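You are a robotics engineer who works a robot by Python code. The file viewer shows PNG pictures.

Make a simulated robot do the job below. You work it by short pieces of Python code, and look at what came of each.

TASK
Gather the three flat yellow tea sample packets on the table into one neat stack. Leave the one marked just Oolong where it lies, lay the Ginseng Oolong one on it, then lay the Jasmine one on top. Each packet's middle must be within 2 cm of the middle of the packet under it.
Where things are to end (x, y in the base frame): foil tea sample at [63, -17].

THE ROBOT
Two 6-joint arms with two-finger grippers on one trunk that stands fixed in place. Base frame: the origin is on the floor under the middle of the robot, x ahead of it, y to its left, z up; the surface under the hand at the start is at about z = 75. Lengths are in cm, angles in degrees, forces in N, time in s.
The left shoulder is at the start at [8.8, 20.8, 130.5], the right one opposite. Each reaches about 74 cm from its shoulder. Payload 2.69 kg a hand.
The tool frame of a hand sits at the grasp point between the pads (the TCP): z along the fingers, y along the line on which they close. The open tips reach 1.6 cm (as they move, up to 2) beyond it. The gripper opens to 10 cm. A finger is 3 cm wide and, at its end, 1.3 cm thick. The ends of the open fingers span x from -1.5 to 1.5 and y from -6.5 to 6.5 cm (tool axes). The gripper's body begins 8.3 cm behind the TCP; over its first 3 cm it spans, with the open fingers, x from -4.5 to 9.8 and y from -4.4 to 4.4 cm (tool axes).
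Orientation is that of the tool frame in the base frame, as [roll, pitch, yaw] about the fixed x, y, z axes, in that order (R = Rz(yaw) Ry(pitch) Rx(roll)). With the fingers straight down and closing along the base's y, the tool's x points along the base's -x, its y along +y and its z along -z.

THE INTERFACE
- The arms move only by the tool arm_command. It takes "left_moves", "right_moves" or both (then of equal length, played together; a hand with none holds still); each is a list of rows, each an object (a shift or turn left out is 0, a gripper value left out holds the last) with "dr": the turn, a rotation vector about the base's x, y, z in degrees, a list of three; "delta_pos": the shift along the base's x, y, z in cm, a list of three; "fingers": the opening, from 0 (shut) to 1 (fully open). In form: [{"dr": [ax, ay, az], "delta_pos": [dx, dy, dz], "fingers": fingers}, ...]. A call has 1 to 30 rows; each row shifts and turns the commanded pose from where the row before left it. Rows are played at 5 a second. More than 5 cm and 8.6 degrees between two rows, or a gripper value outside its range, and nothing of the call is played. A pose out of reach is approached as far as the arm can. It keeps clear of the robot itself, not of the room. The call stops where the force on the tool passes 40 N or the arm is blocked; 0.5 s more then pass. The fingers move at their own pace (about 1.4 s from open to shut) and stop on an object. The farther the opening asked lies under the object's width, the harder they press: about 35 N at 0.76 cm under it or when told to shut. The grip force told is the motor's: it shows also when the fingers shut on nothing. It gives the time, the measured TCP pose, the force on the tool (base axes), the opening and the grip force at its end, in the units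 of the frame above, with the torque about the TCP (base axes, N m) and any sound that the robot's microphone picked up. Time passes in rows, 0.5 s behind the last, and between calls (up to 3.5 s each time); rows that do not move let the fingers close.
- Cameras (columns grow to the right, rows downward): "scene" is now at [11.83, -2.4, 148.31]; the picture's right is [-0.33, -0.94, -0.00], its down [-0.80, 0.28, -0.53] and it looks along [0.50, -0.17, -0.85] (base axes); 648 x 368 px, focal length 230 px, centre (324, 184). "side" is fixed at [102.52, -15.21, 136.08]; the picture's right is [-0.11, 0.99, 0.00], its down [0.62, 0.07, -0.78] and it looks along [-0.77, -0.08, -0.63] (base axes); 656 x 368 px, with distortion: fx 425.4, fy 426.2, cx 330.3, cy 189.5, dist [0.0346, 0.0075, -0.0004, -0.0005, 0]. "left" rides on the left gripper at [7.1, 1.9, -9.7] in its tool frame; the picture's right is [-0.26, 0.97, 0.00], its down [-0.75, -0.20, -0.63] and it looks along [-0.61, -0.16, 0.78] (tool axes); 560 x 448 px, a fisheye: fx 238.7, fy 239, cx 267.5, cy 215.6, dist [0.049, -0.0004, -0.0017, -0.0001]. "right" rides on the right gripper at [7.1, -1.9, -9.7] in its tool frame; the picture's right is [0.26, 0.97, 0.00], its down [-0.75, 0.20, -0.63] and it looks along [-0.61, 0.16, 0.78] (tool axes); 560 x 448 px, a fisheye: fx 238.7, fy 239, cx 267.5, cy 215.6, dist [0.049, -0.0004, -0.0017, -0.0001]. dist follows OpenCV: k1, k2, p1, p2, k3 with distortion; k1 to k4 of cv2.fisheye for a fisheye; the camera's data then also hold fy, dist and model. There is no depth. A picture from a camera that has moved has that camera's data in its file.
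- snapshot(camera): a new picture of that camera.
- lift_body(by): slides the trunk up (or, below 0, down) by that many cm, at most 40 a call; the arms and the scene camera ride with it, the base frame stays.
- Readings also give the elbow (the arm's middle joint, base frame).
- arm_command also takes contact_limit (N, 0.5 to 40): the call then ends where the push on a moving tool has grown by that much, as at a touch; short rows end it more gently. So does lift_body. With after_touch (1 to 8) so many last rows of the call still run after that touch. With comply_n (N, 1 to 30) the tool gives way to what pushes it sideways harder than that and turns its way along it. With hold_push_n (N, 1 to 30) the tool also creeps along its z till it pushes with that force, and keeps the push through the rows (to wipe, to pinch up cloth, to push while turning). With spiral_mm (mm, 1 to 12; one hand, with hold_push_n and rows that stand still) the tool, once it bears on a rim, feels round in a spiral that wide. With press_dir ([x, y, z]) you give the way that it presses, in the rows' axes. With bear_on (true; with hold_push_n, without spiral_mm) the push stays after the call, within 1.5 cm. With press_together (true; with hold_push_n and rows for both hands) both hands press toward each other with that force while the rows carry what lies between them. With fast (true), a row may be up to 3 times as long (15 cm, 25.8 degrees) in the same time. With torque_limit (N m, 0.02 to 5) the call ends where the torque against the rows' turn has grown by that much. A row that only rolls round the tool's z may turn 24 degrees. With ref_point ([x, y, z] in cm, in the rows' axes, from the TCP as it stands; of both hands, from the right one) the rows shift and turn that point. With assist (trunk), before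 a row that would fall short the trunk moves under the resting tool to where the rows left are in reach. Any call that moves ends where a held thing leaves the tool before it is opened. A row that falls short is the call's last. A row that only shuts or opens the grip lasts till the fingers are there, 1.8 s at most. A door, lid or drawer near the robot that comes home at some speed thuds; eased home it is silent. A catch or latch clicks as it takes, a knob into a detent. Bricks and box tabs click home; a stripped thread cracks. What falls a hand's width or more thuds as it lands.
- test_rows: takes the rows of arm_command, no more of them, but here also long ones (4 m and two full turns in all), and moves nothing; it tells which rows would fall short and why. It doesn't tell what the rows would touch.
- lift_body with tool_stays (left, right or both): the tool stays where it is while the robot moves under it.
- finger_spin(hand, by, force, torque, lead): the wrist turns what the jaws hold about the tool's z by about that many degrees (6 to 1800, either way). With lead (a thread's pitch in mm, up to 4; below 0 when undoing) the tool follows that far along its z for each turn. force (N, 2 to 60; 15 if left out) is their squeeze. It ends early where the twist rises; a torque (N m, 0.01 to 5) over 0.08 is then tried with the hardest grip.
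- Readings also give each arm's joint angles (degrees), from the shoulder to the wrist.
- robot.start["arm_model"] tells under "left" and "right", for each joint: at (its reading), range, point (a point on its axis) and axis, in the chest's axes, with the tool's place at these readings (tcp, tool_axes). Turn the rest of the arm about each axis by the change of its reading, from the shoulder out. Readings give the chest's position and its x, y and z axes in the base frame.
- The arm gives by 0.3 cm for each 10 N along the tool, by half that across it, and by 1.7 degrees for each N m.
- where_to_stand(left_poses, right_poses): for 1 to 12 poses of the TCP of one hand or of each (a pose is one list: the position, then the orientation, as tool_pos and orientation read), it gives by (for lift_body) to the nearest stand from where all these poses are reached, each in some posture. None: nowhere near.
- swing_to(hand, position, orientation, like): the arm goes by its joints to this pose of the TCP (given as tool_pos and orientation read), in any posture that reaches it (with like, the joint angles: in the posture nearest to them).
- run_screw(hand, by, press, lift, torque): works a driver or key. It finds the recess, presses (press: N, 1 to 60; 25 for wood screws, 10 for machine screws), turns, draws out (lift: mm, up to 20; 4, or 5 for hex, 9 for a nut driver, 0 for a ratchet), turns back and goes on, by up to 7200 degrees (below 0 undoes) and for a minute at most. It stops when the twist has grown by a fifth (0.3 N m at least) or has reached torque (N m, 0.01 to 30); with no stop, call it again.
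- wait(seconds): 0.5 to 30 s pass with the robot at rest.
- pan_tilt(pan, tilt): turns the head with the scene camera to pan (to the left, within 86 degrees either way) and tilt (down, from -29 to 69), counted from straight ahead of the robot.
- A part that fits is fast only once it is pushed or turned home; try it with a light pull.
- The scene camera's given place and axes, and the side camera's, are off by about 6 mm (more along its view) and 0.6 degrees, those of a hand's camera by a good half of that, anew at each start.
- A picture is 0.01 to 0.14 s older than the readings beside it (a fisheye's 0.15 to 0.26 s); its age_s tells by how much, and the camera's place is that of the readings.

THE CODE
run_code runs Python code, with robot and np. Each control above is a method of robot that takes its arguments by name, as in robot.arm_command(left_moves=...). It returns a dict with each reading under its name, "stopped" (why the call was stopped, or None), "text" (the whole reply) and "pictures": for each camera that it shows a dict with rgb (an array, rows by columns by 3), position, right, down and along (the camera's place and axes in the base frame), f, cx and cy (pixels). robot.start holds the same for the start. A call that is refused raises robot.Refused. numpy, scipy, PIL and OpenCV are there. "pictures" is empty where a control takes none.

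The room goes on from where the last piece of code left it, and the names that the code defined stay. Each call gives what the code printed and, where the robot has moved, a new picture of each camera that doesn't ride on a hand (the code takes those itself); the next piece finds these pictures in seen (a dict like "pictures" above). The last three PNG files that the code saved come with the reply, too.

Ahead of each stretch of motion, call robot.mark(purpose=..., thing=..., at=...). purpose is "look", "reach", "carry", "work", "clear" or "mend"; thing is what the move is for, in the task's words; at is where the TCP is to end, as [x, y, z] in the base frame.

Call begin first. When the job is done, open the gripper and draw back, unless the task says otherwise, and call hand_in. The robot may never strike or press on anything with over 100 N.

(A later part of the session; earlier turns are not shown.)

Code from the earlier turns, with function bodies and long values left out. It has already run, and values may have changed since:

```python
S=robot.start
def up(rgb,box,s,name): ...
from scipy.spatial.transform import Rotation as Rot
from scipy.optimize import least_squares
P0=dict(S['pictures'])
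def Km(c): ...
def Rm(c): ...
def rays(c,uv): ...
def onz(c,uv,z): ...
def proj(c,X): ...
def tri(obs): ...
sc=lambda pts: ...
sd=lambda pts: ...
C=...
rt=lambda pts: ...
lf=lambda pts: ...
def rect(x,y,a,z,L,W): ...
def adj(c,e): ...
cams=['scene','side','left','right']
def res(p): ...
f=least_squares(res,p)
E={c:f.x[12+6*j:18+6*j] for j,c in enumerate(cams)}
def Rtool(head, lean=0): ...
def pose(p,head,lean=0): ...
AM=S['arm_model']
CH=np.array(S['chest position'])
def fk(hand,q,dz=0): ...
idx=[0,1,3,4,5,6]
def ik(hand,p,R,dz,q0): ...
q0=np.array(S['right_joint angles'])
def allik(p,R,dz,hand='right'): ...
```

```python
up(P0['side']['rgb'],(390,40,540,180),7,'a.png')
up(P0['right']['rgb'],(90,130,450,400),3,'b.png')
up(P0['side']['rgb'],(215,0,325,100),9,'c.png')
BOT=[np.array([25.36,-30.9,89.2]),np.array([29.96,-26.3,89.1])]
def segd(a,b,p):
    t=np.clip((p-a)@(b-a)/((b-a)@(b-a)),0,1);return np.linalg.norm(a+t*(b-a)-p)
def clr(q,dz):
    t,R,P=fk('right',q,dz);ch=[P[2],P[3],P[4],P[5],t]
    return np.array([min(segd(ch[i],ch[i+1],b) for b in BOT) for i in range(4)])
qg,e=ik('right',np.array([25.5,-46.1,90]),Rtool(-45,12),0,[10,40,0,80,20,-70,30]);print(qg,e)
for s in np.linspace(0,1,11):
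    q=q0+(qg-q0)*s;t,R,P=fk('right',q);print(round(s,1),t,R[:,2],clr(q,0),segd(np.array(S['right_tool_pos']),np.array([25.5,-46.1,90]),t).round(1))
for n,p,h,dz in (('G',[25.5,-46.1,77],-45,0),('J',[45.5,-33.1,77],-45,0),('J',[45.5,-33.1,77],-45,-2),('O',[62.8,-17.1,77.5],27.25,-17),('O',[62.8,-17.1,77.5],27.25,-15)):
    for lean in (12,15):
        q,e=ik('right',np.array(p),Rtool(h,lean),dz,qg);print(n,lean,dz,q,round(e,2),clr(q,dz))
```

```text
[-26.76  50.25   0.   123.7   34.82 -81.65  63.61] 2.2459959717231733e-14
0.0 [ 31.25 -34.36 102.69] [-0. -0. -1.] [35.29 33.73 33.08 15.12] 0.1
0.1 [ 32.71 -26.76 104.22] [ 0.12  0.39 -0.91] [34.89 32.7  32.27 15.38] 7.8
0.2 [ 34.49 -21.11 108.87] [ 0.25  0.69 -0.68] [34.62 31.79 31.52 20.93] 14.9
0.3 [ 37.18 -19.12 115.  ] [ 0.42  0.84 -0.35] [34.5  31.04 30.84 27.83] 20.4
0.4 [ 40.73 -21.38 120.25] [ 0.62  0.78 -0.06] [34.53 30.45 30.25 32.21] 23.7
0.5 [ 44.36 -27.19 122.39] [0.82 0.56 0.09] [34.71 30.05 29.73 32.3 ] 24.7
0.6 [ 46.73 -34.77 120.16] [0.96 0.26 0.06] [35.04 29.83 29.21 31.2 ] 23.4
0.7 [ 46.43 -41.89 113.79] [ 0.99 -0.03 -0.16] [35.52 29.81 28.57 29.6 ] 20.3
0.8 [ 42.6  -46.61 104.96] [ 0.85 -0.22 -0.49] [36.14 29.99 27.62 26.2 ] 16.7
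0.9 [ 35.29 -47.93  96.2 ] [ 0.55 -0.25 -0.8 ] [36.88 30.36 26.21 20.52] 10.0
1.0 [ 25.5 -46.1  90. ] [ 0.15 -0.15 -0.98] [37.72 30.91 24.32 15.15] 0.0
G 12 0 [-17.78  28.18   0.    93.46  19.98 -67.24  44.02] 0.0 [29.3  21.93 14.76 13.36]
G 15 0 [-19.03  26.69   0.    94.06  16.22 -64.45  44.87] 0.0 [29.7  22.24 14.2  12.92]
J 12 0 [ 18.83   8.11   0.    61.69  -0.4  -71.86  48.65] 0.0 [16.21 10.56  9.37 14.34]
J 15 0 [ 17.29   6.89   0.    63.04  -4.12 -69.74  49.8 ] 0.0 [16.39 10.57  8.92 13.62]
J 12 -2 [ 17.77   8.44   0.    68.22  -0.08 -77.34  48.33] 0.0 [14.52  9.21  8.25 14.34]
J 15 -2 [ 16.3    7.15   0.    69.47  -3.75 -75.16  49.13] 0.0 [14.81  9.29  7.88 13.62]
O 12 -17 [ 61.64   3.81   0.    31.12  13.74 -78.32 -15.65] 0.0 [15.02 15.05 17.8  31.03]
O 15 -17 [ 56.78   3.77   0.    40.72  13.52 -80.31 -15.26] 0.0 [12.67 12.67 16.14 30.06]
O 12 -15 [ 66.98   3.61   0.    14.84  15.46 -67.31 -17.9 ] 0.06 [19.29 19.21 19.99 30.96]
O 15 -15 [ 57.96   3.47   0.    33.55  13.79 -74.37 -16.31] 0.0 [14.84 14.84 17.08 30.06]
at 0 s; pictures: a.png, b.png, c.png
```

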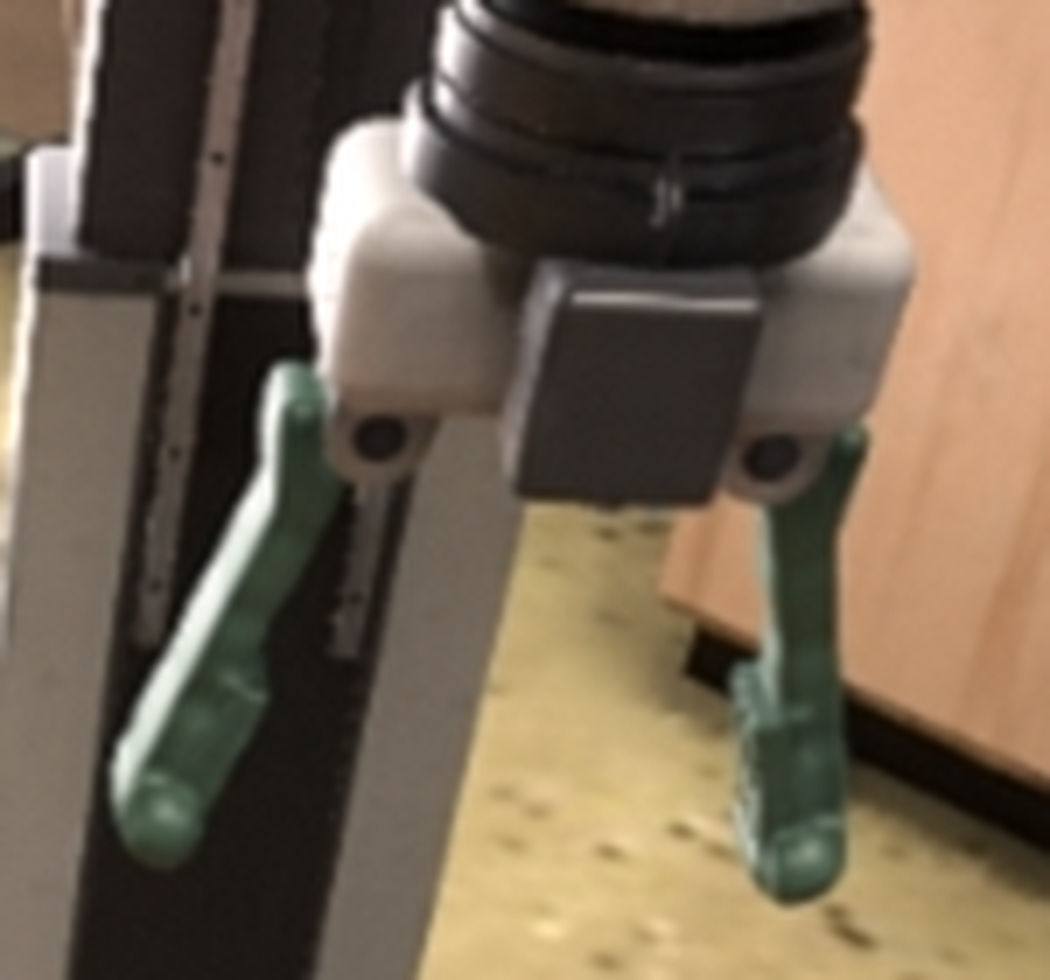

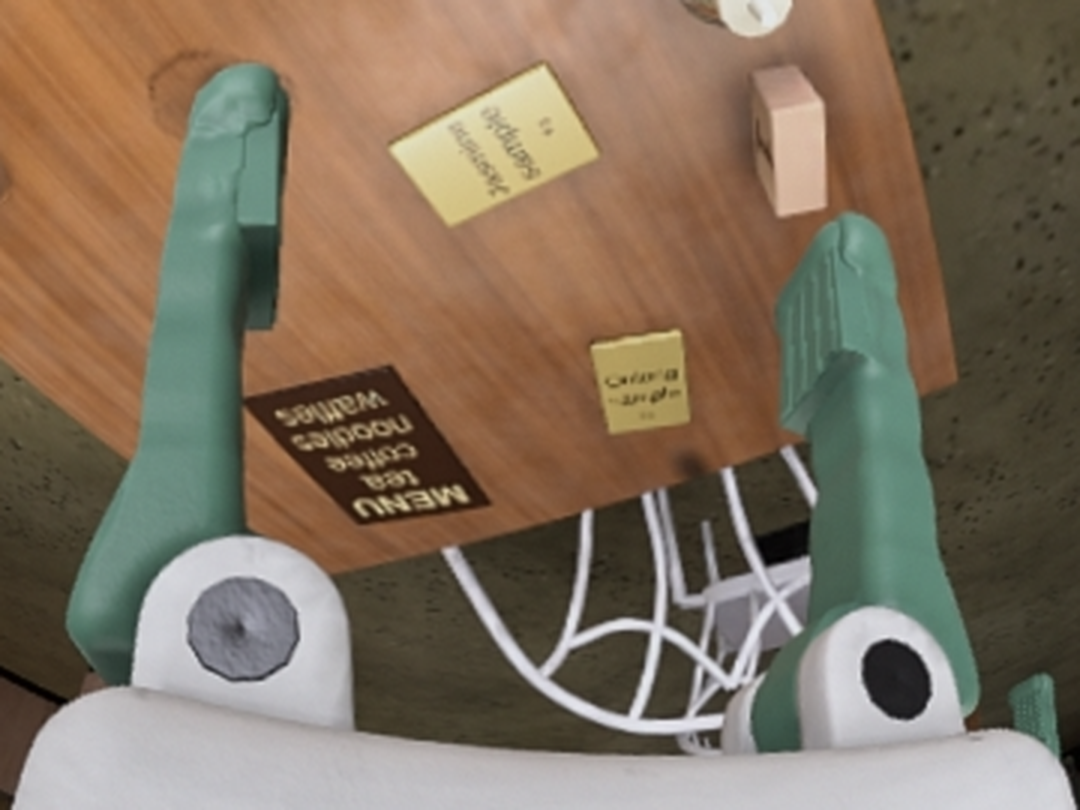

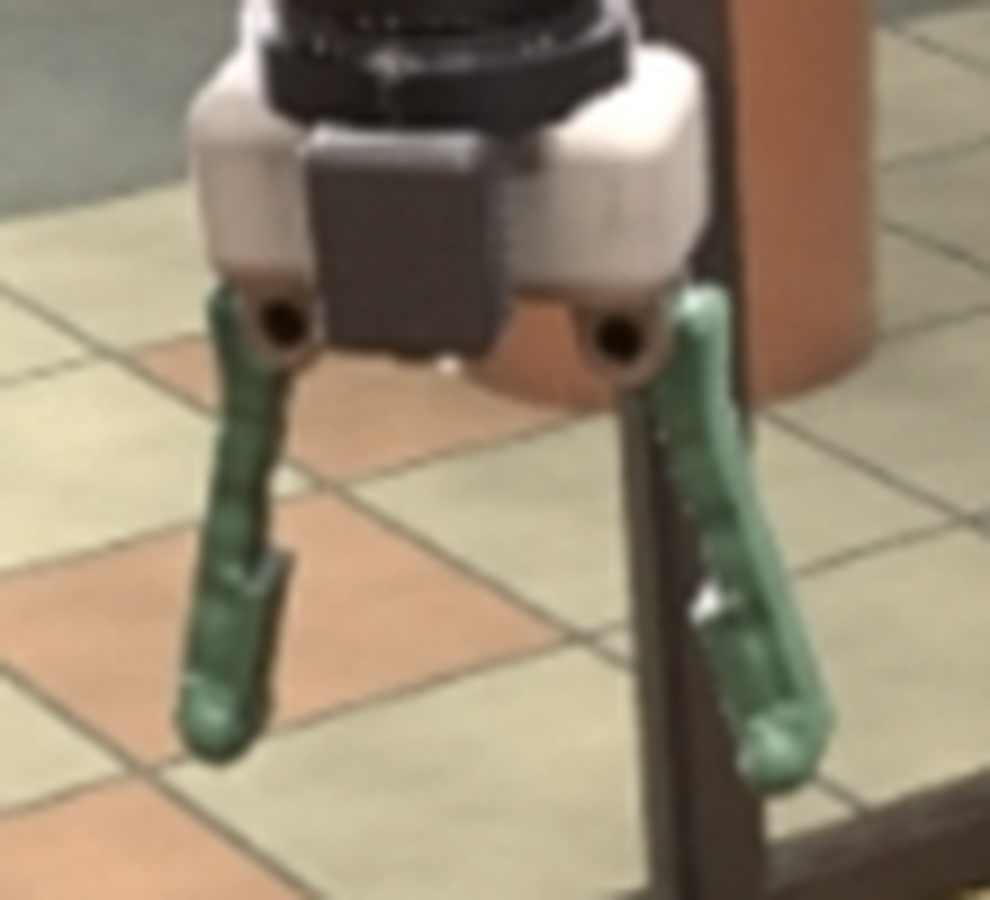

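```python
for lean in (15,18,20,22,25,30):
  for dz in (-9,-10,-11,-12,-13,-14):
    s=f'lean {lean} dz {dz}'
    for n,p,h,sd_ in (('G',[25.5,-46.1,77],-45,q0),('J',[45.5,-33.1,77],-45,[30,30,0,50,-140,90,-130]),('O',[62.8,-17.1,77.8],-152.75,[50,3,0,30,-160,60,-20])):
        q,e=ik('right',np.array(p),Rtool(h,-lean),dz,sd_)
        s+=f' | {n} {q[idx].round(0)} {e:.2f} c{clr(q,dz).min():.0f}'
    print(s)
for lean in (18,20,25,30):
    ps=[pose([25.5,-46.1,77],-45,-lean),pose([45.5,-33.1,77],-45,-lean),pose([62.8,-17.1,77.8],-152.75,-lean)]
    print(lean,robot.where_to_stand(right_poses=ps)['text'])
```

```text
lean 15 dz -9 | G [  -7.   57.   70. -113.   87. -156.] 0.00 c17 | J [  34.   33.   41. -142.   94. -151.] 0.00 c13 | O [  60.   14.    6. -153.   51.  -36.] 1.50 c18
lean 15 dz -10 | G [  -7.   59.   72. -111.   88. -154.] 0.00 c17 | J [  34.   33.   44. -142.   96. -149.] 0.00 c12 | O [  61.   14.    6. -153.   53.  -36.] 1.16 c18
lean 15 dz -11 | G [  -8.   60.   74. -110.   88. -153.] 0.00 c17 | J [  33.   34.   47. -141.   98. -148.] 0.00 c12 | O [  62.   14.    6. -153.   54.  -36.] 0.84 c18
lean 15 dz -12 | G [  -8.   62.   75. -108.   89. -152.] 0.00 c17 | J [  33.   35.   49. -140.  100. -147.] 0.00 c11 | O [  63.   15.    6. -154.   56.  -35.] 0.53 c18
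lean 15 dz -13 | G [  -9.   63.   77. -107.   89. -151.] 0.00 c17 | J [  33.   35.   51. -140.  102. -146.] 0.00 c11 | O [  64.   15.    6. -154.   57.  -35.] 0.23 c18
lean 15 dz -14 | G [  -9.   65.   78. -105.   89. -150.] 0.00 c17 | J [  33.   36.   53. -139.  104. -145.] 0.00 c10 | O [  63.   15.   11. -155.   62.  -33.] 0.00 c17
lean 18 dz -9 | G [  -4.   56.   66. -113.   90. -158.] 0.00 c18 | J [  37.   33.   34. -142.   94. -154.] 0.00 c14 | O [  59.   14.    5. -150.   48.  -38.] 0.98 c18
lean 18 dz -10 | G [  -5.   58.   68. -111.   91. -157.] 0.00 c18 | J [  36.   33.   38. -141.   96. -152.] 0.00 c13 | O [  60.   14.    5. -151.   50.  -38.] 0.62 c18
lean 18 dz -11 | G [  -5.   59.   70. -110.   91. -155.] 0.00 c18 | J [  36.   34.   41. -140.   98. -151.] 0.00 c13 | O [  62.   15.    5. -151.   52.  -38.] 0.29 c18
lean 18 dz -12 | G [  -6.   61.   71. -108.   92. -154.] 0.00 c18 | J [  36.   35.   43. -140.  100. -150.] 0.00 c12 | O [  61.   15.   10. -152.   56.  -36.] 0.00 c17
lean 18 dz -13 | G [  -7.   62.   73. -107.   92. -153.] 0.00 c18 | J [  35.   35.   46. -139.  102. -148.] 0.00 c11 | O [  57.   15.   20. -154.   62.  -33.] 0.00 c15
lean 18 dz -14 | G [  -7.   64.   75. -105.   93. -152.] 0.00 c18 | J [  35.   36.   48. -138.  104. -147.] 0.00 c11 | O [  56.   16.   26. -154.   66.  -31.] 0.00 c14
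lean 20 dz -9 | G [  -3.   56.   63. -113.   92. -160.] 0.00 c18 | J [  40.   33.   28. -142.   93. -156.] 0.00 c15 | O [  59.   14.    5. -148.   47.  -40.] 0.64 c17
lean 20 dz -10 | G [  -3.   57.   65. -112.   93. -158.] 0.00 c18 | J [  39.   33.   32. -141.   96. -154.] 0.00 c14 | O [  60.   14.    5. -149.   49.  -40.] 0.28 c17
lean 20 dz -11 | G [  -4.   59.   67. -110.   93. -157.] 0.00 c18 | J [  38.   34.   36. -140.   98. -153.] 0.00 c13 | O [  58.   15.   12. -150.   53.  -37.] 0.00 c16
lean 20 dz -12 | G [  -4.   60.   69. -109.   94. -156.] 0.00 c18 | J [  37.   35.   39. -140.  100. -151.] 0.00 c12 | O [  55.   15.   21. -152.   59.  -34.] 0.00 c15
lean 20 dz -13 | G [  -5.   61.   71. -107.   94. -155.] 0.00 c18 | J [  37.   35.   42. -139.  102. -150.] 0.00 c12 | O [  54.   15.   27. -153.   63.  -32.] 0.00 c13
lean 20 dz -14 | G [  -5.   63.   72. -105.   95. -154.] 0.00 c18 | J [  37.   36.   44. -138.  104. -149.] 0.00 c11 | O [  53.   16.   31. -153.   66.  -30.] 0.00 c12
lean 22 dz -9 | G [  -1.   55.   61. -113.   94. -161.] 0.00 c18 | J [  43.   33.   20. -142.   91. -159.] 0.00 c16 | O [  59.   14.    4. -146.   45.  -42.] 0.31 c17
lean 22 dz -10 | G [  -2.   57.   63. -112.   94. -160.] 0.00 c18 | J [  41.   33.   26. -141.   95. -157.] 0.00 c15 | O [  57.   15.   11. -148.   50.  -39.] 0.00 c16
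lean 22 dz -11 | G [  -2.   58.   65. -110.   95. -159.] 0.00 c18 | J [  40.   34.   30. -140.   97. -155.] 0.00 c14 | O [  54.   15.   21. -151.   56.  -35.] 0.00 c15
lean 22 dz -12 | G [  -3.   59.   66. -109.   96. -157.] 0.00 c18 | J [  39.   35.   34. -140.  100. -154.] 0.00 c13 | O [  52.   15.   27. -152.   60.  -33.] 0.00 c13
lean 22 dz -13 | G [  -3.   61.   68. -107.   97. -156.] 0.00 c18 | J [  39.   35.   37. -139.  102. -152.] 0.00 c12 | O [  51.   16.   31. -152.   63.  -32.] 0.00 c12
lean 22 dz -14 | G [  -4.   62.   70. -106.   97. -155.] 0.00 c18 | J [  39.   36.   40. -138.  104. -151.] 0.00 c12 | O [  51.   16.   35. -153.   66.  -30.] 0.00 c11
lean 25 dz -9 | G [   1.   55.   56. -114.   96. -164.] 0.00 c18 | J [  50.   33.    3. -143.   86. -166.] 0.28 c18 | O [  54.   14.   14. -146.   47.  -41.] 0.00 c15
lean 25 dz -10 | G [   1.   56.   58. -113.   97. -162.] 0.00 c18 | J [  49.   33.    9. -142.   90. -164.] 0.00 c17 | O [  51.   15.   23. -148.   53.  -37.] 0.00 c14
lean 25 dz -11 | G [   0.   57.   60. -111.   98. -161.] 0.00 c18 | J [  45.   34.   19. -141.   95. -160.] 0.00 c16 | O [  50.   15.   28. -149.   57.  -35.] 0.00 c13
lean 25 dz -12 | G [  -0.   58.   62. -110.   99. -160.] 0.00 c18 | J [  43.   35.   25. -140.   99. -157.] 0.00 c14 | O [  49.   16.   33. -150.   60.  -33.] 0.00 c12
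lean 25 dz -13 | G [  -1.   60.   64. -108.  100. -159.] 0.00 c18 | J [  42.   35.   29. -139.  101. -156.] 0.00 c13 | O [  48.   16.   36. -151.   63.  -32.] 0.00 c11
lean 25 dz -14 | G [  -2.   61.   66. -107.  100. -157.] 0.00 c18 | J [  42.   36.   32. -138.  104. -154.] 0.00 c13 | O [  48.   16.   40. -151.   65.  -30.] 0.00 c10
lean 30 dz -9 | G [   6.   53.   48. -116.  100. -168.] 0.00 c19 | J [  50.   33.    3. -141.   88. -166.] 1.46 c18 | O [  46.   15.   26. -144.   48.  -40.] 0.00 c12
lean 30 dz -10 | G [   5.   54.   50. -115.  102. -167.] 0.00 c19 | J [  51.   34.    3. -141.   90. -166.] 1.14 c18 | O [  45.   15.   31. -146.   52.  -38.] 0.00 c11
lean 30 dz -11 | G [   4.   56.   53. -113.  103. -165.] 0.00 c19 | J [  52.   34.    3. -142.   91. -166.] 0.82 c18 | O [  44.   15.   36. -147.   55.  -36.] 0.00 c10
lean 30 dz -12 | G [   4.   57.   55. -112.  104. -164.] 0.00 c19 | J [  53.   35.    3. -142.   93. -166.] 0.51 c18 | O [  44.   16.   39. -147.   57.  -34.] 0.00 c9
lean 30 dz -13 | G [   3.   58.   57. -110.  105. -163.] 0.00 c19 | J [  53.   35.    3. -142.   95. -166.] 0.21 c17 | O [  44.   16.   42. -148.   60.  -32.] 0.00 c9
lean 30 dz -14 | G [   3.   59.   59. -109.  105. -161.] 0.00 c19 | J [  51.   36.   10. -141.   99. -163.] 0.00 c16 | O [  43.   17.   45. -148.   62.  -31.] 0.00 c8
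18 by: None
20 by: -20.0
25 by: -20.0
30 by: None
at 0 s; pictures: scene, side
```

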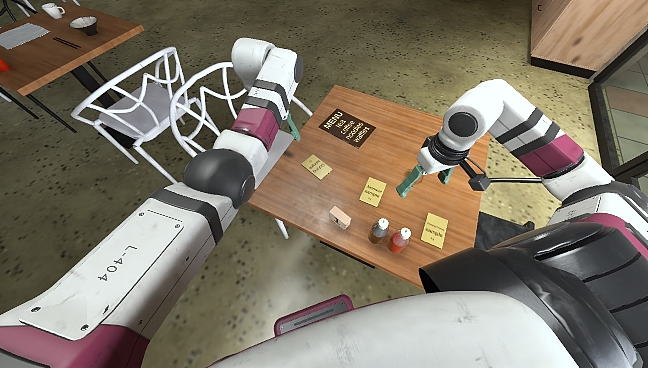

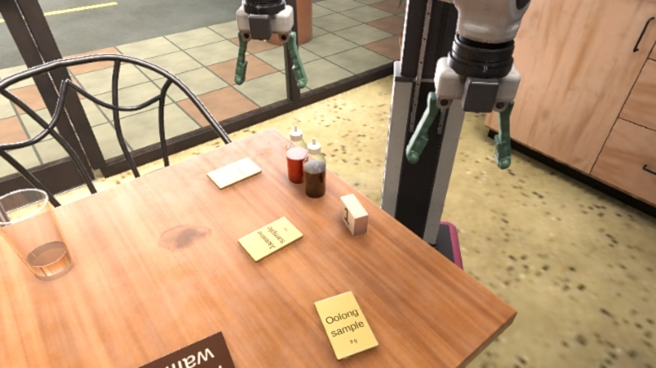

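```python
from scipy.interpolate import PchipInterpolator
LEAN=-17
st=S
def cur(): return np.array(st['right_tool_pos'],float),Rot.from_euler('xyz',st['right_orientation'],degrees=True)
def plan(wps,v=3.6,w=7.0,f=None,nmin=2):
    # wps: list of (pos, Rotation); smooth path, eased at both ends
    p0,R0=cur();Ps=[p0]+[np.array(a,float) for a,_ in wps];Rs=[R0]+[b for _,b in wps]
    d=[max(np.linalg.norm(Ps[i+1]-Ps[i])/v,np.degrees((Rs[i+1]*Rs[i].inv()).magnitude())/w,1e-3) for i in range(len(wps))]
    s=np.r_[0,np.cumsum(d)]
    pi=PchipInterpolator(s,np.array(Ps));ri=PchipInterpolator(s,np.array([(R*R0.inv()).as_rotvec() for R in Rs]))
    n=max(nmin,int(np.ceil(s[-1])))
    while True:
        k=np.arange(n)+.5;vel=np.minimum(1,np.minimum(k,n-k)/2.5);u=np.r_[0,np.cumsum(vel)]/vel.sum()*s[-1]
        X=pi(u);Q=[Rot.from_rotvec(a)*R0 for a in ri(u)]
        dp=np.diff(X,axis=0);dr=np.array([(Q[i+1]*Q[i].inv()).as_rotvec(degrees=True) for i in range(n)])
        if np.linalg.norm(dp,axis=1).max()<=v*1.15 and np.linalg.norm(dr,axis=1).max()<=min(8.4,w*1.15):break
        n+=1
    rows=[{'delta_pos':dp[i].tolist(),'dr':dr[i].tolist()} for i in range(n)]
    if f is not None:
        for r_ in rows:r_['fingers']=f
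    return rows,X,Q
def show(r):
    print('stopped',r['stopped'],{k:r[k] for k in r if k.startswith('right_') or k in('time_s','chest position','sound')})
def go(rows,**kw):
    global st
    st=robot.arm_command(right_moves=rows,**kw);show(st);return st
def check(X,Q,dz):
    q=np.array(st['right_joint angles'])
    for x,R in zip(X,Q):
        q,e=ik('right',x,R,dz,q);print(x.round(1),q[idx].round(0),round(e,2),clr(q,dz).round(0))
rows,X,Q=plan([([25.5,-46.1,98.5],Rtool(-45.1,LEAN))],f=0.86)
check(X,Q,0)
t=robot.test_rows(right_moves=rows);print(t['text'])
```

```text
[ 31.2 -34.2 102.7] [   7.   65.  116. -110.  106. -153.] 0.0 [35. 34. 33. 15.]
[ 31.  -34.6 102.6] [   6.   66.  116. -109.  105. -153.] 0.0 [36. 34. 33. 15.]
[ 30.5 -35.7 102.2] [   4.   68.  113. -107.  103. -151.] 0.0 [37. 35. 34. 15.]
[ 29.6 -37.5 101.6] [   0.   72.  109. -104.   99. -149.] 0.0 [38. 36. 34. 15.]
[ 28.8 -39.3 100.9] [  -3.   74.  105. -101.   96. -147.] 0.0 [40. 38. 34. 15.]
[ 27.9 -41.1 100.3] [  -6.   76.  100.  -98.   94. -146.] 0.0 [41. 39. 34. 15.]
[ 27.1 -42.9  99.6] [  -9.   77.   95.  -95.   92. -146.] 0.0 [41. 39. 34. 16.]
[ 26.2 -44.7  99. ] [ -11.   78.   89.  -92.   91. -145.] 0.0 [41. 40. 35. 17.]
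[ 25.7 -45.7  98.6] [ -12.   78.   86.  -91.   91. -145.] 0.0 [42. 40. 35. 18.]
[ 25.5 -46.1  98.5] [ -12.   78.   84.  -91.   91. -145.] 0.0 [42. 40. 35. 18.]
every row is in reach
at 0 s; pictures: scene, side
```

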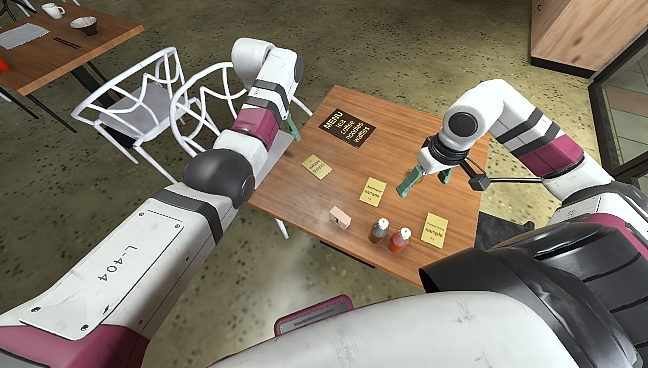

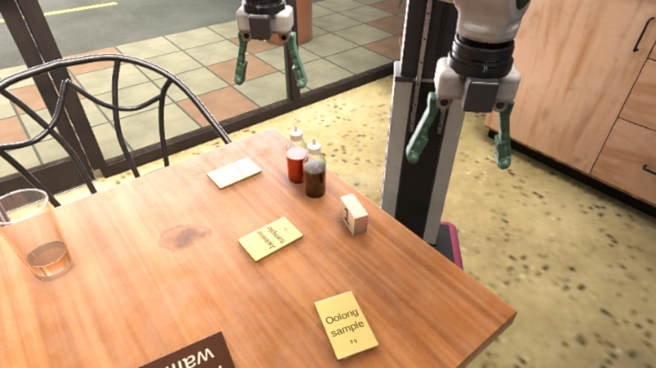

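```python
robot.mark(purpose='reach',thing='Ginseng Oolong tea sample packet',at=[25.5,-46.1,77.2])
go(rows)
st=robot.lift_body(by=-15);show(st)
H1=robot.snapshot(camera='right')['pictures']['right']
up(H1['rgb'],(0,0,560,448),2,'a.png')
print(proj(adj(H1,E['right']),rect(*f.x[6:12])))
```

```text
stopped None {'time_s': 2.3, 'right_tool_pos': [25.56, -46.14, 98.53], 'right_orientation': [180.0, -17.0, 134.8], 'right_ft_force': [-0.5, -0.3, 0.6], 'right_wrist_torque': [0.06, 0.01, -0.01], 'right_grip_width': 8.6, 'right_grasp_force': 0.1, 'right_joint angles': [-11.5, 77.5, 0.0, 83.8, -91.2, 91.7, -145.4], 'right_elbow': [6.45, -49.38, 122.72], 'chest position': [0.12, -0.09, 129.01]}
stopped None {'time_s': 4.6, 'right_tool_pos': [25.46, -46.11, 83.6], 'right_orientation': [180.0, -17.0, 134.8], 'right_ft_force': [0.0, 0.2, -0.2], 'right_wrist_torque': [0.02, -0.03, 0.02], 'right_grip_width': 8.6, 'right_grasp_force': 0.0, 'right_joint angles': [-11.6, 77.8, 0.0, 83.8, -90.9, 91.6, -145.5], 'right_elbow': [6.42, -49.54, 107.65], 'chest position': [0.05, -0.11, 113.9]}
[[284.66 238.45]
 [211.1  223.48]
 [237.77  97.61]
 [320.73 120.34]]
at 5 s; pictures: scene, side, a.png
```

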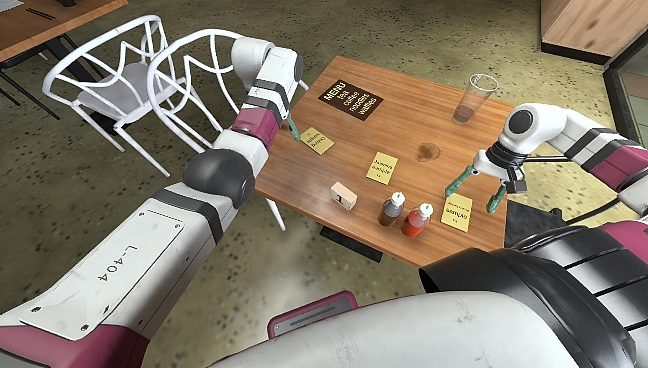

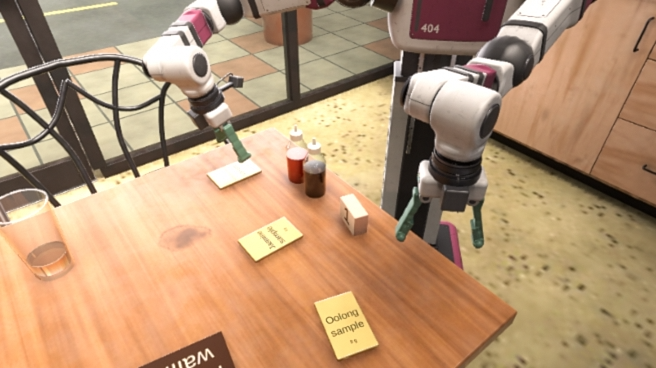

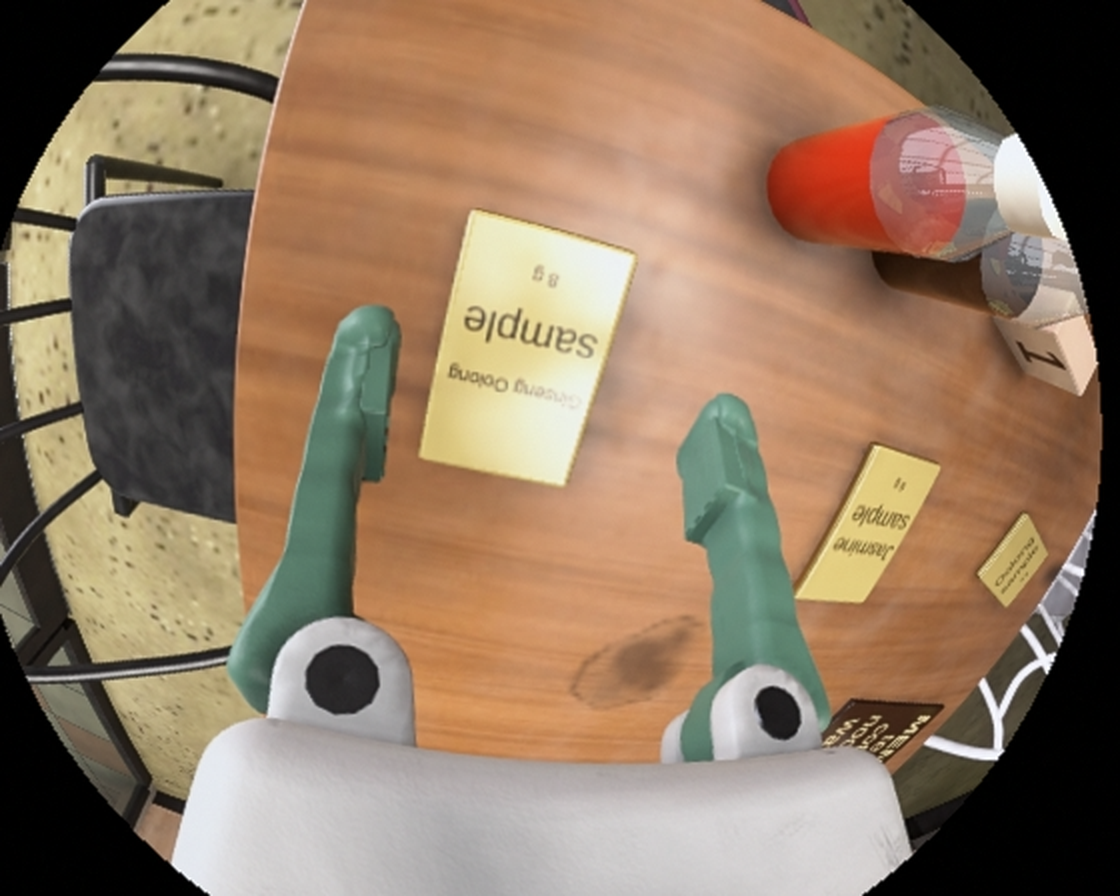

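```python
h2=lambda pts:[((x+.5)/2-.5,(y+.5)/2-.5) for x,y in pts]
OBS=[(cam,P0[cam],k,uv) for k in C for cam,uv in C[k].items()]
OBS+=[('right',H1,'G',h2([(565,486),(419,456),(471,210),(636,254)])),
      ('right',H1,'J',h2([(863,602),(796,598),(873,445),(941,464)])),
      ('right',H1,'O',h2([(978,574),(1025,514),(1047,552),(1006,607)]))]
def res2(p):
    out=[]
    for cam,c,k,uv in OBS:
        i='OJG'.index(k);j=cams.index(cam)
        out+=list(((proj(adj(c,p[12+6*j:18+6*j]),rect(*p[3*i:3*i+3],*p[9:12]))-uv)/0.6).ravel())
    for j in range(4):
        out+=list(p[12+6*j:18+6*j]/(np.array([.4,.4,.7,.4,.4,.4])*(1 if j<2 else .55)))
    return np.array(out)
f=least_squares(res2,f.x);print(f.x[:12],f.cost,np.sqrt(np.diag(np.linalg.inv(f.jac.T@f.jac)))[:12])
E={c:f.x[12+6*j:18+6*j] for j,c in enumerate(cams)};print(E)
rows,X,Q=plan([([44,-41,86],Rtool(-95,LEAN)),([61.5,-19.5,82],Rtool(-150,LEAN)),([62.8,-17.1,77.6],Rtool(-152.75,LEAN))])
print(len(rows));check(X,Q,-15.1)
print(robot.test_rows(right_moves=rows)['text'])
```

```text
[  62.9   -17.46 -152.59   45.58  -33.58  -44.52   25.44  -46.77  -45.04
   75.35   10.82    6.82] 29.90198842074766 [0.2  0.14 0.3  0.15 0.11 0.29 0.1  0.11 0.24 0.24 0.05 0.04]
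{'scene': array([ 0.18,  0.12, -0.41,  0.35, -0.19,  0.32]), 'side': array([-0.08,  0.32, -0.03,  0.53,  0.14,  0.01]), 'left': array([-0.13, -0.06, -0.13, -0.04,  0.09, -0.2 ]), 'right': array([-0.44, -0.24,  0.12, -0.26,  0.26,  0.49])}
20
[ 25.5 -46.1  83.6] [ -12.   78.   84.  -90.   91. -145.] 0.0 [30. 30. 24. 16.]
[ 26.  -46.1  83.7] [ -11.   78.   84.  -91.   92. -144.] 0.0 [29. 30. 25. 16.]
[ 27.5 -46.   84.1] [  -7.   76.   81.  -92.   95. -140.] 0.0 [28. 29. 25. 16.]
[ 30.1 -45.7  84.7] [  -0.   73.   78.  -95.   98. -134.] 0.0 [27. 28. 26. 16.]
[ 32.6 -45.2  85.1] [   5.   70.   75.  -97.  101. -128.] 0.0 [25. 26. 25. 17.]
[ 35.  -44.6  85.5] [  11.   67.   72. -100.  102. -122.] 0.0 [24. 25. 25. 17.]
[ 37.4 -43.8  85.7] [  15.   64.   69. -103.  103. -115.] 0.0 [23. 23. 24. 18.]
[ 39.8 -42.9  85.9] [  19.   62.   67. -106.  103. -109.] 0.0 [21. 22. 23. 19.]
[ 42.1 -41.9  86. ] [  23.   59.   65. -109.  103. -102.] 0.0 [20. 20. 22. 20.]
[ 44.4 -40.8  86. ] [  27.   56.   63. -112.  102.  -95.] 0.0 [19. 19. 21. 21.]
[ 46.7 -39.2  85.9] [  30.   53.   62. -115.  101.  -87.] 0.0 [17. 17. 20. 21.]
[ 49.1 -37.   85.7] [  33.   49.   62. -119.   99.  -77.] 0.0 [16. 16. 19. 22.]
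[ 51.5 -34.2  85.5] [  36.   45.   62. -124.   98.  -67.] 0.0 [14. 14. 17. 23.]
[ 53.9 -31.2  85. ] [  39.   40.   62. -130.   96.  -57.] 0.0 [12. 12. 16. 24.]
[ 56.1 -28.1  84.5] [  42.   34.   61. -136.   94.  -48.] 0.0 [11. 11. 16. 25.]
[ 58.1 -25.1  83.9] [  45.   29.   58. -142.   92.  -41.] 0.0 [11. 11. 14. 26.]
[ 59.8 -22.3  83.1] [  48.   25.   53. -147.   88.  -35.] 0.0 [11. 11. 14. 28.]
[ 61.2 -20.   82.2] [  51.   21.   48. -151.   84.  -30.] 0.0 [11. 11. 14. 29.]
[ 62.2 -18.3  80.3] [  53.   18.   40. -154.   78.  -29.] 0.0 [12. 12. 14. 29.]
[ 62.7 -17.4  78.3] [  56.   16.   31. -155.   71.  -30.] 0.0 [13. 13. 14. 29.]
[ 62.8 -17.1  77.6] [  57.   16.   27. -155.   69.  -30.] 0.0 [13. 13. 15. 29.]
every row is in reach
at 5 s; pictures: scene, side
```

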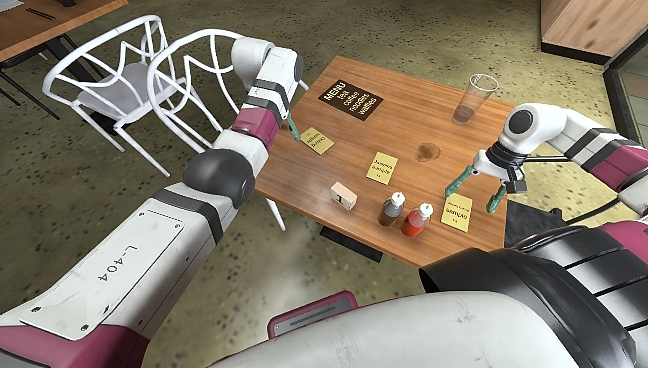

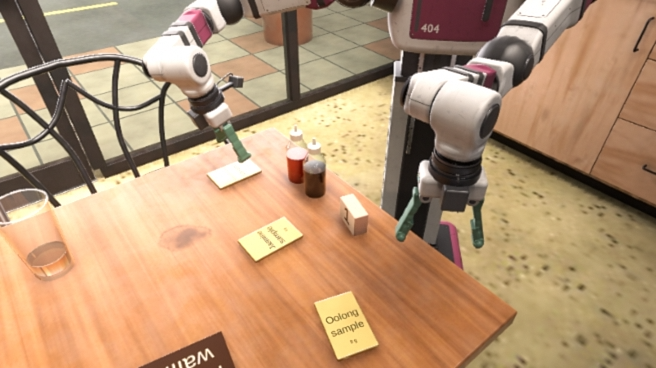

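```python
def intool(c,uv,z):
    p,R=cur();d=R.inv().apply(rays(c,uv));o=R.inv().apply(np.array(c['position'])-p)
    return o+d*((z-o[2])/d[:,2])[:,None]
for c in (H1,adj(H1,E['right'])):
    print('tips',intool(c,h2([(372,308),(724,396)]),1.6))
    print('pad corner',intool(c,h2([(388,415),(720,489)]),-1.3))
    print('pivots',intool(c,h2([(341,680),(779,713)]),-7.2))
    X=onz(c,OBS[-3][3],75.45);print(X.mean(0),np.linalg.norm(X-np.roll(X,-1,0),axis=1))
up(H1['rgb'],(140,130,410,300),5,'a.png')
up(seen['side']['rgb'],(190,100,280,200),11,'b.png')
```

```text
tips [[ 1.04 -4.85  1.6 ]
 [ 0.91  5.6   1.6 ]]
pad corner [[-0.05 -3.56 -1.3 ]
 [-0.26  5.12 -1.3 ]]
pivots [[-0.6  -3.03 -7.2 ]
 [-0.82  5.28 -7.2 ]]
[ 25.98 -46.46  75.45] [ 6.94 10.87  6.89 10.93]
tips [[ 1.16 -5.34  1.6 ]
 [ 1.13  4.84  1.6 ]]
pad corner [[ 0.16 -4.02 -1.3 ]
 [ 0.05  4.35 -1.3 ]]
pivots [[ 0.12 -3.38 -7.2 ]
 [ 0.16  3.94 -7.2 ]]
[ 25.41 -46.77  75.45] [ 6.84 10.73  6.79 10.77]
at 5 s; pictures: a.png, b.png
```

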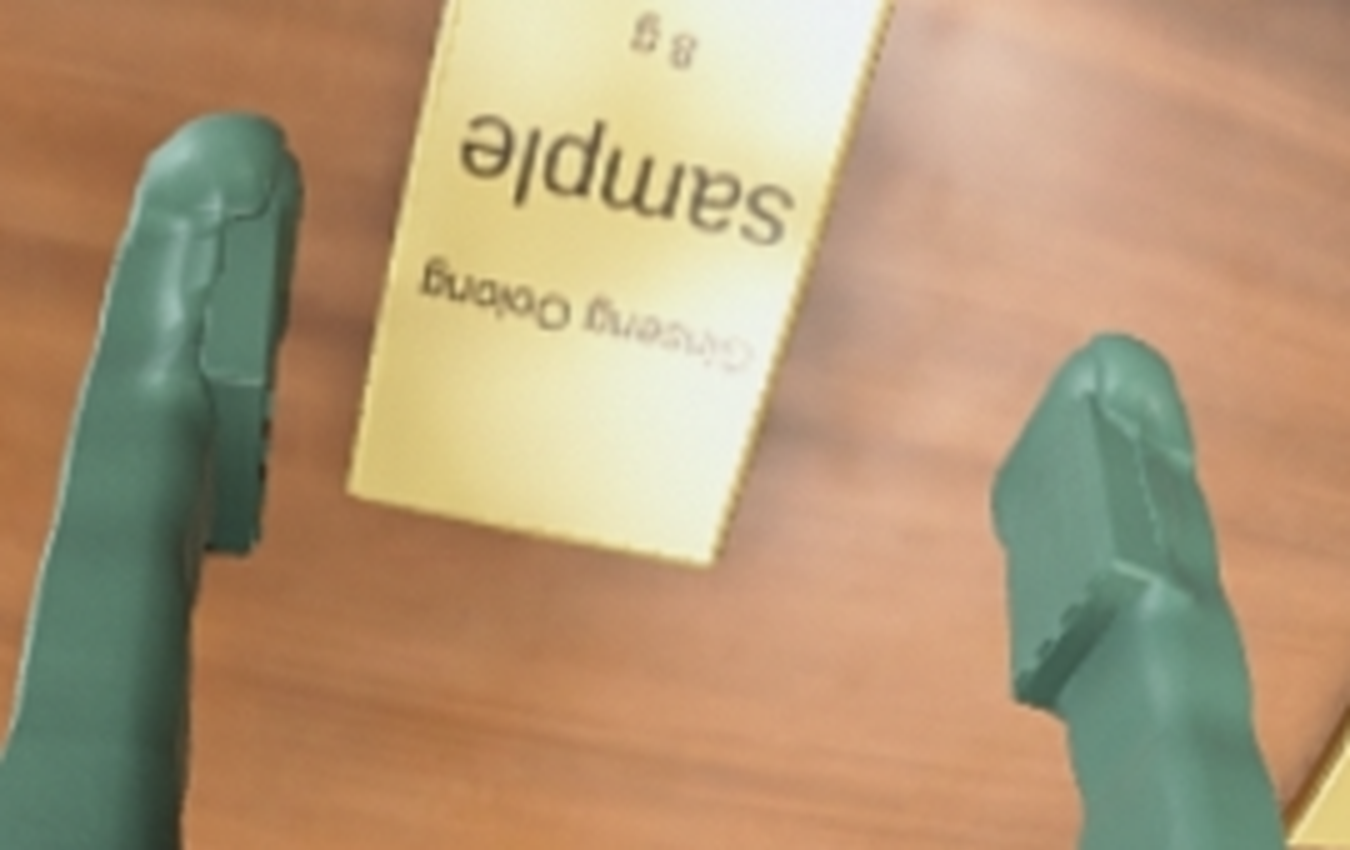

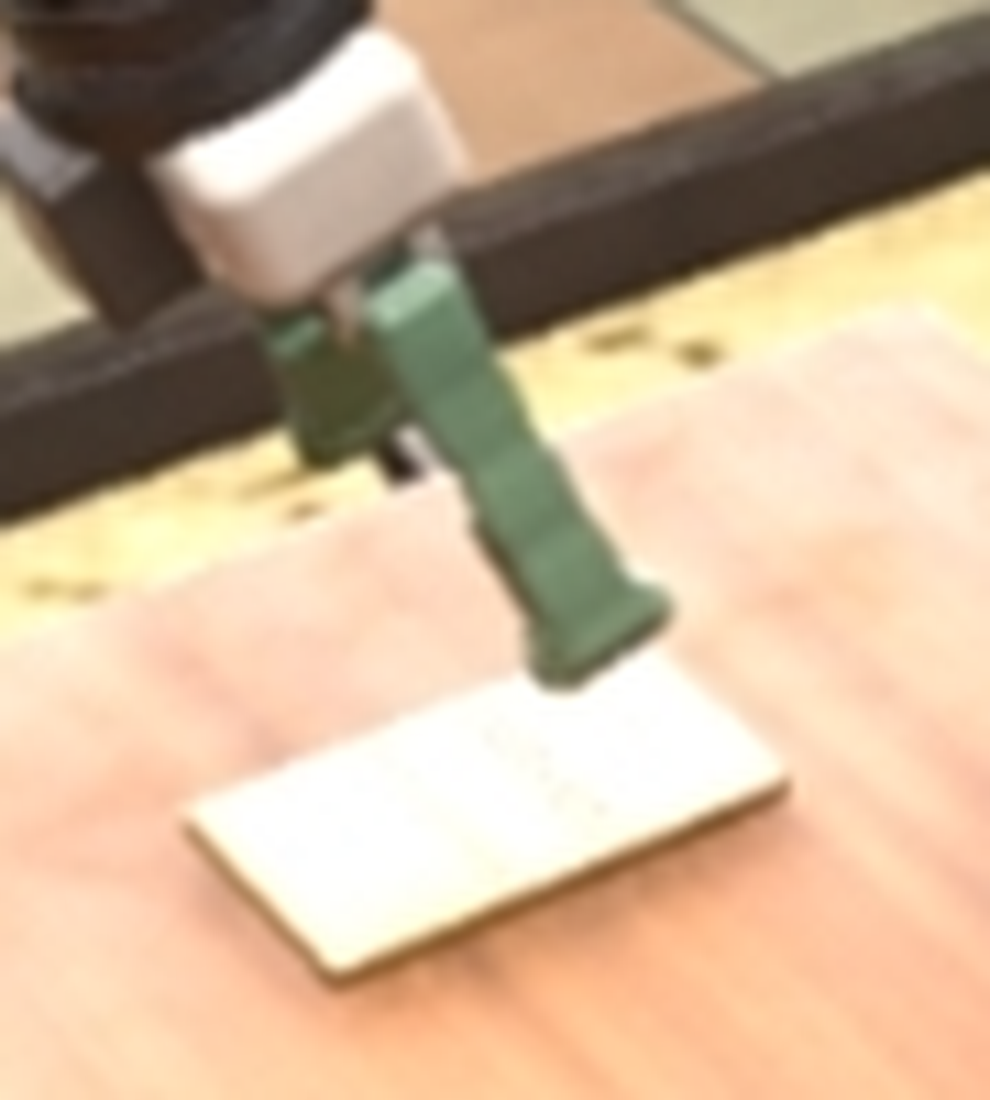

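```python
robot.mark(purpose='reach',thing='Ginseng Oolong tea sample packet',at=[25.15,-46.5,77.0])
rows,X,Q=plan([([25.15,-46.5,78.0],Rtool(-45.05,LEAN))],v=1.8)
go(rows)
go([{'delta_pos':[0,0,-0.12]}]*15,contact_limit=2.5)
print(st['text'])
H2=robot.snapshot(camera='right')['pictures']['right']
up(H2['rgb'],(110,60,450,340),3,'a.png')
```

```text
stopped None {'time_s': 6.1, 'right_tool_pos': [25.22, -46.41, 77.83], 'right_orientation': [180.0, -17.0, 134.9], 'right_ft_force': [0.5, -0.1, -0.5], 'right_wrist_torque': [-0.04, -0.02, -0.01], 'right_grip_width': 8.6, 'right_grasp_force': 0.1, 'right_joint angles': [-9.1, 67.7, 0.0, 77.4, -101.3, 91.5, -150.5], 'right_elbow': [6.46, -48.31, 103.12], 'chest position': [0.09, -0.14, 113.9]}
stopped stopped in row 10 (right hand): the force on the tool changed by as much as was asked; the commanded pose now lies on the row's line, as far along as the tool got {'time_s': 8.6, 'right_tool_pos': [25.18, -46.64, 76.95], 'right_orientation': [-180.0, -17.0, 134.9], 'right_ft_force': [-0.1, 0.8, 0.5], 'right_wrist_torque': [-0.02, 0.07, 0.01], 'right_grip_width': 8.6, 'right_grasp_force': 0.4, 'right_joint angles': [-8.7, 66.3, 0.0, 76.1, -102.8, 91.2, -151.5], 'right_elbow': [6.45, -47.62, 102.39], 'chest position': [0.07, -0.13, 113.9]}
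time_s: 8.6
left_tool_pos: [54.48, -3.89, 89.38]
left_orientation: [-180.0, 0.0, -180.0]
left_ft_force: [-0.4, -0.1, 0.3]
left_wrist_torque: [-0.01, 0.01, 0.01]
left_grip_width: 9.99
left_grasp_force: 0.0
left_joint angles: [75.3, -19.2, 0.0, 34.8, 5.5, -103.0, 36.5]
left_elbow: [32.07, 5.23, 107.38]
right_tool_pos: [25.18, -46.64, 76.95]
right_orientation: [-180.0, -17.0, 134.9]
right_ft_force: [-0.1, 0.8, 0.5]
right_wrist_torque: [-0.02, 0.07, 0.01]
right_grip_width: 8.6
right_grasp_force: 0.4
right_joint angles: [-8.7, 66.3, 0.0, 76.1, -102.8, 91.2, -151.5]
right_elbow: [6.45, -47.62, 102.39]
right joints allow a turn about the tool's z of: [320.0, -20.0]
trunk travel left (down, up): [-69.9, 24.1]
chest position: [0.07, -0.13, 113.9]
chest axes: [[1.0, 0.0, 0.0], [0.0, 1.0, 0.0001], [0.0, -0.0001, 1.0]]
head pan, tilt: [-19.2, 57.9]
stopped in row 10 (right hand): the force on the tool changed by as much as was asked; the commanded pose now lies on the row's line, as far along as the tool got
at 9 s; pictures: scene, side, a.png
```

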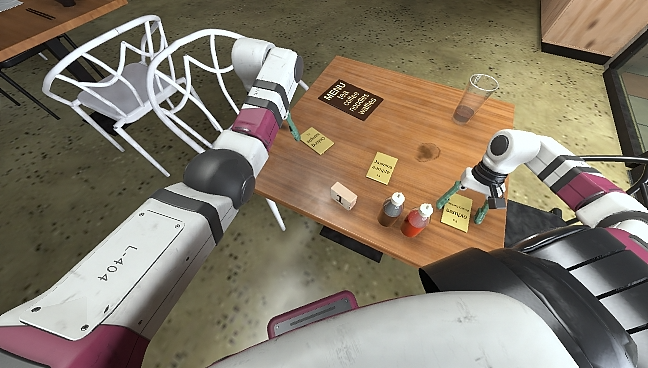

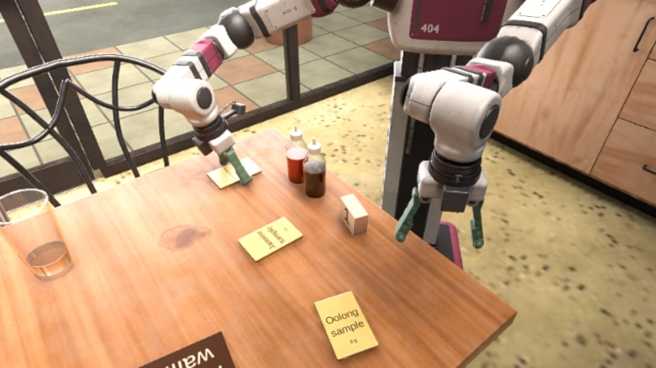

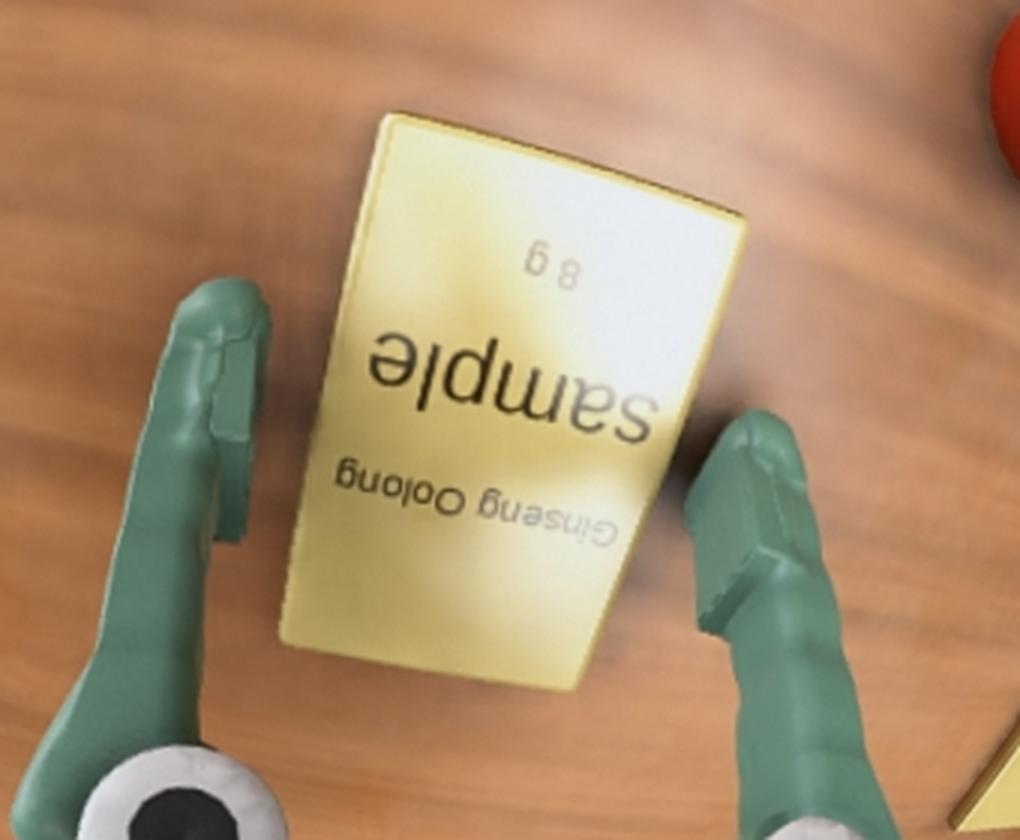

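```python
go([{'fingers':0.76},{'fingers':0.68},{'fingers':0.62}])
H3=robot.snapshot(camera='right')['pictures']['right']
up(H3['rgb'],(110,60,450,340),3,'a.png')
```

```text
stopped None {'time_s': 10.9, 'right_tool_pos': [25.05, -46.54, 77.2], 'right_orientation': [-180.0, -16.8, 135.0], 'right_ft_force': [-0.3, 0.8, 2.1], 'right_mean force': [0.09, -0.08, 2.59], 'right_wrist_torque': [-0.01, 0.0, -0.02], 'right_grip_width': 6.99, 'right_grasp_force': 32.8, 'right_joint angles': [-8.8, 66.4, 0.0, 76.6, -102.7, 91.1, -151.1], 'right_elbow': [6.76, -47.67, 102.53], 'chest position': [0.06, -0.09, 113.9]}
at 11 s; pictures: scene, side, a.png
```

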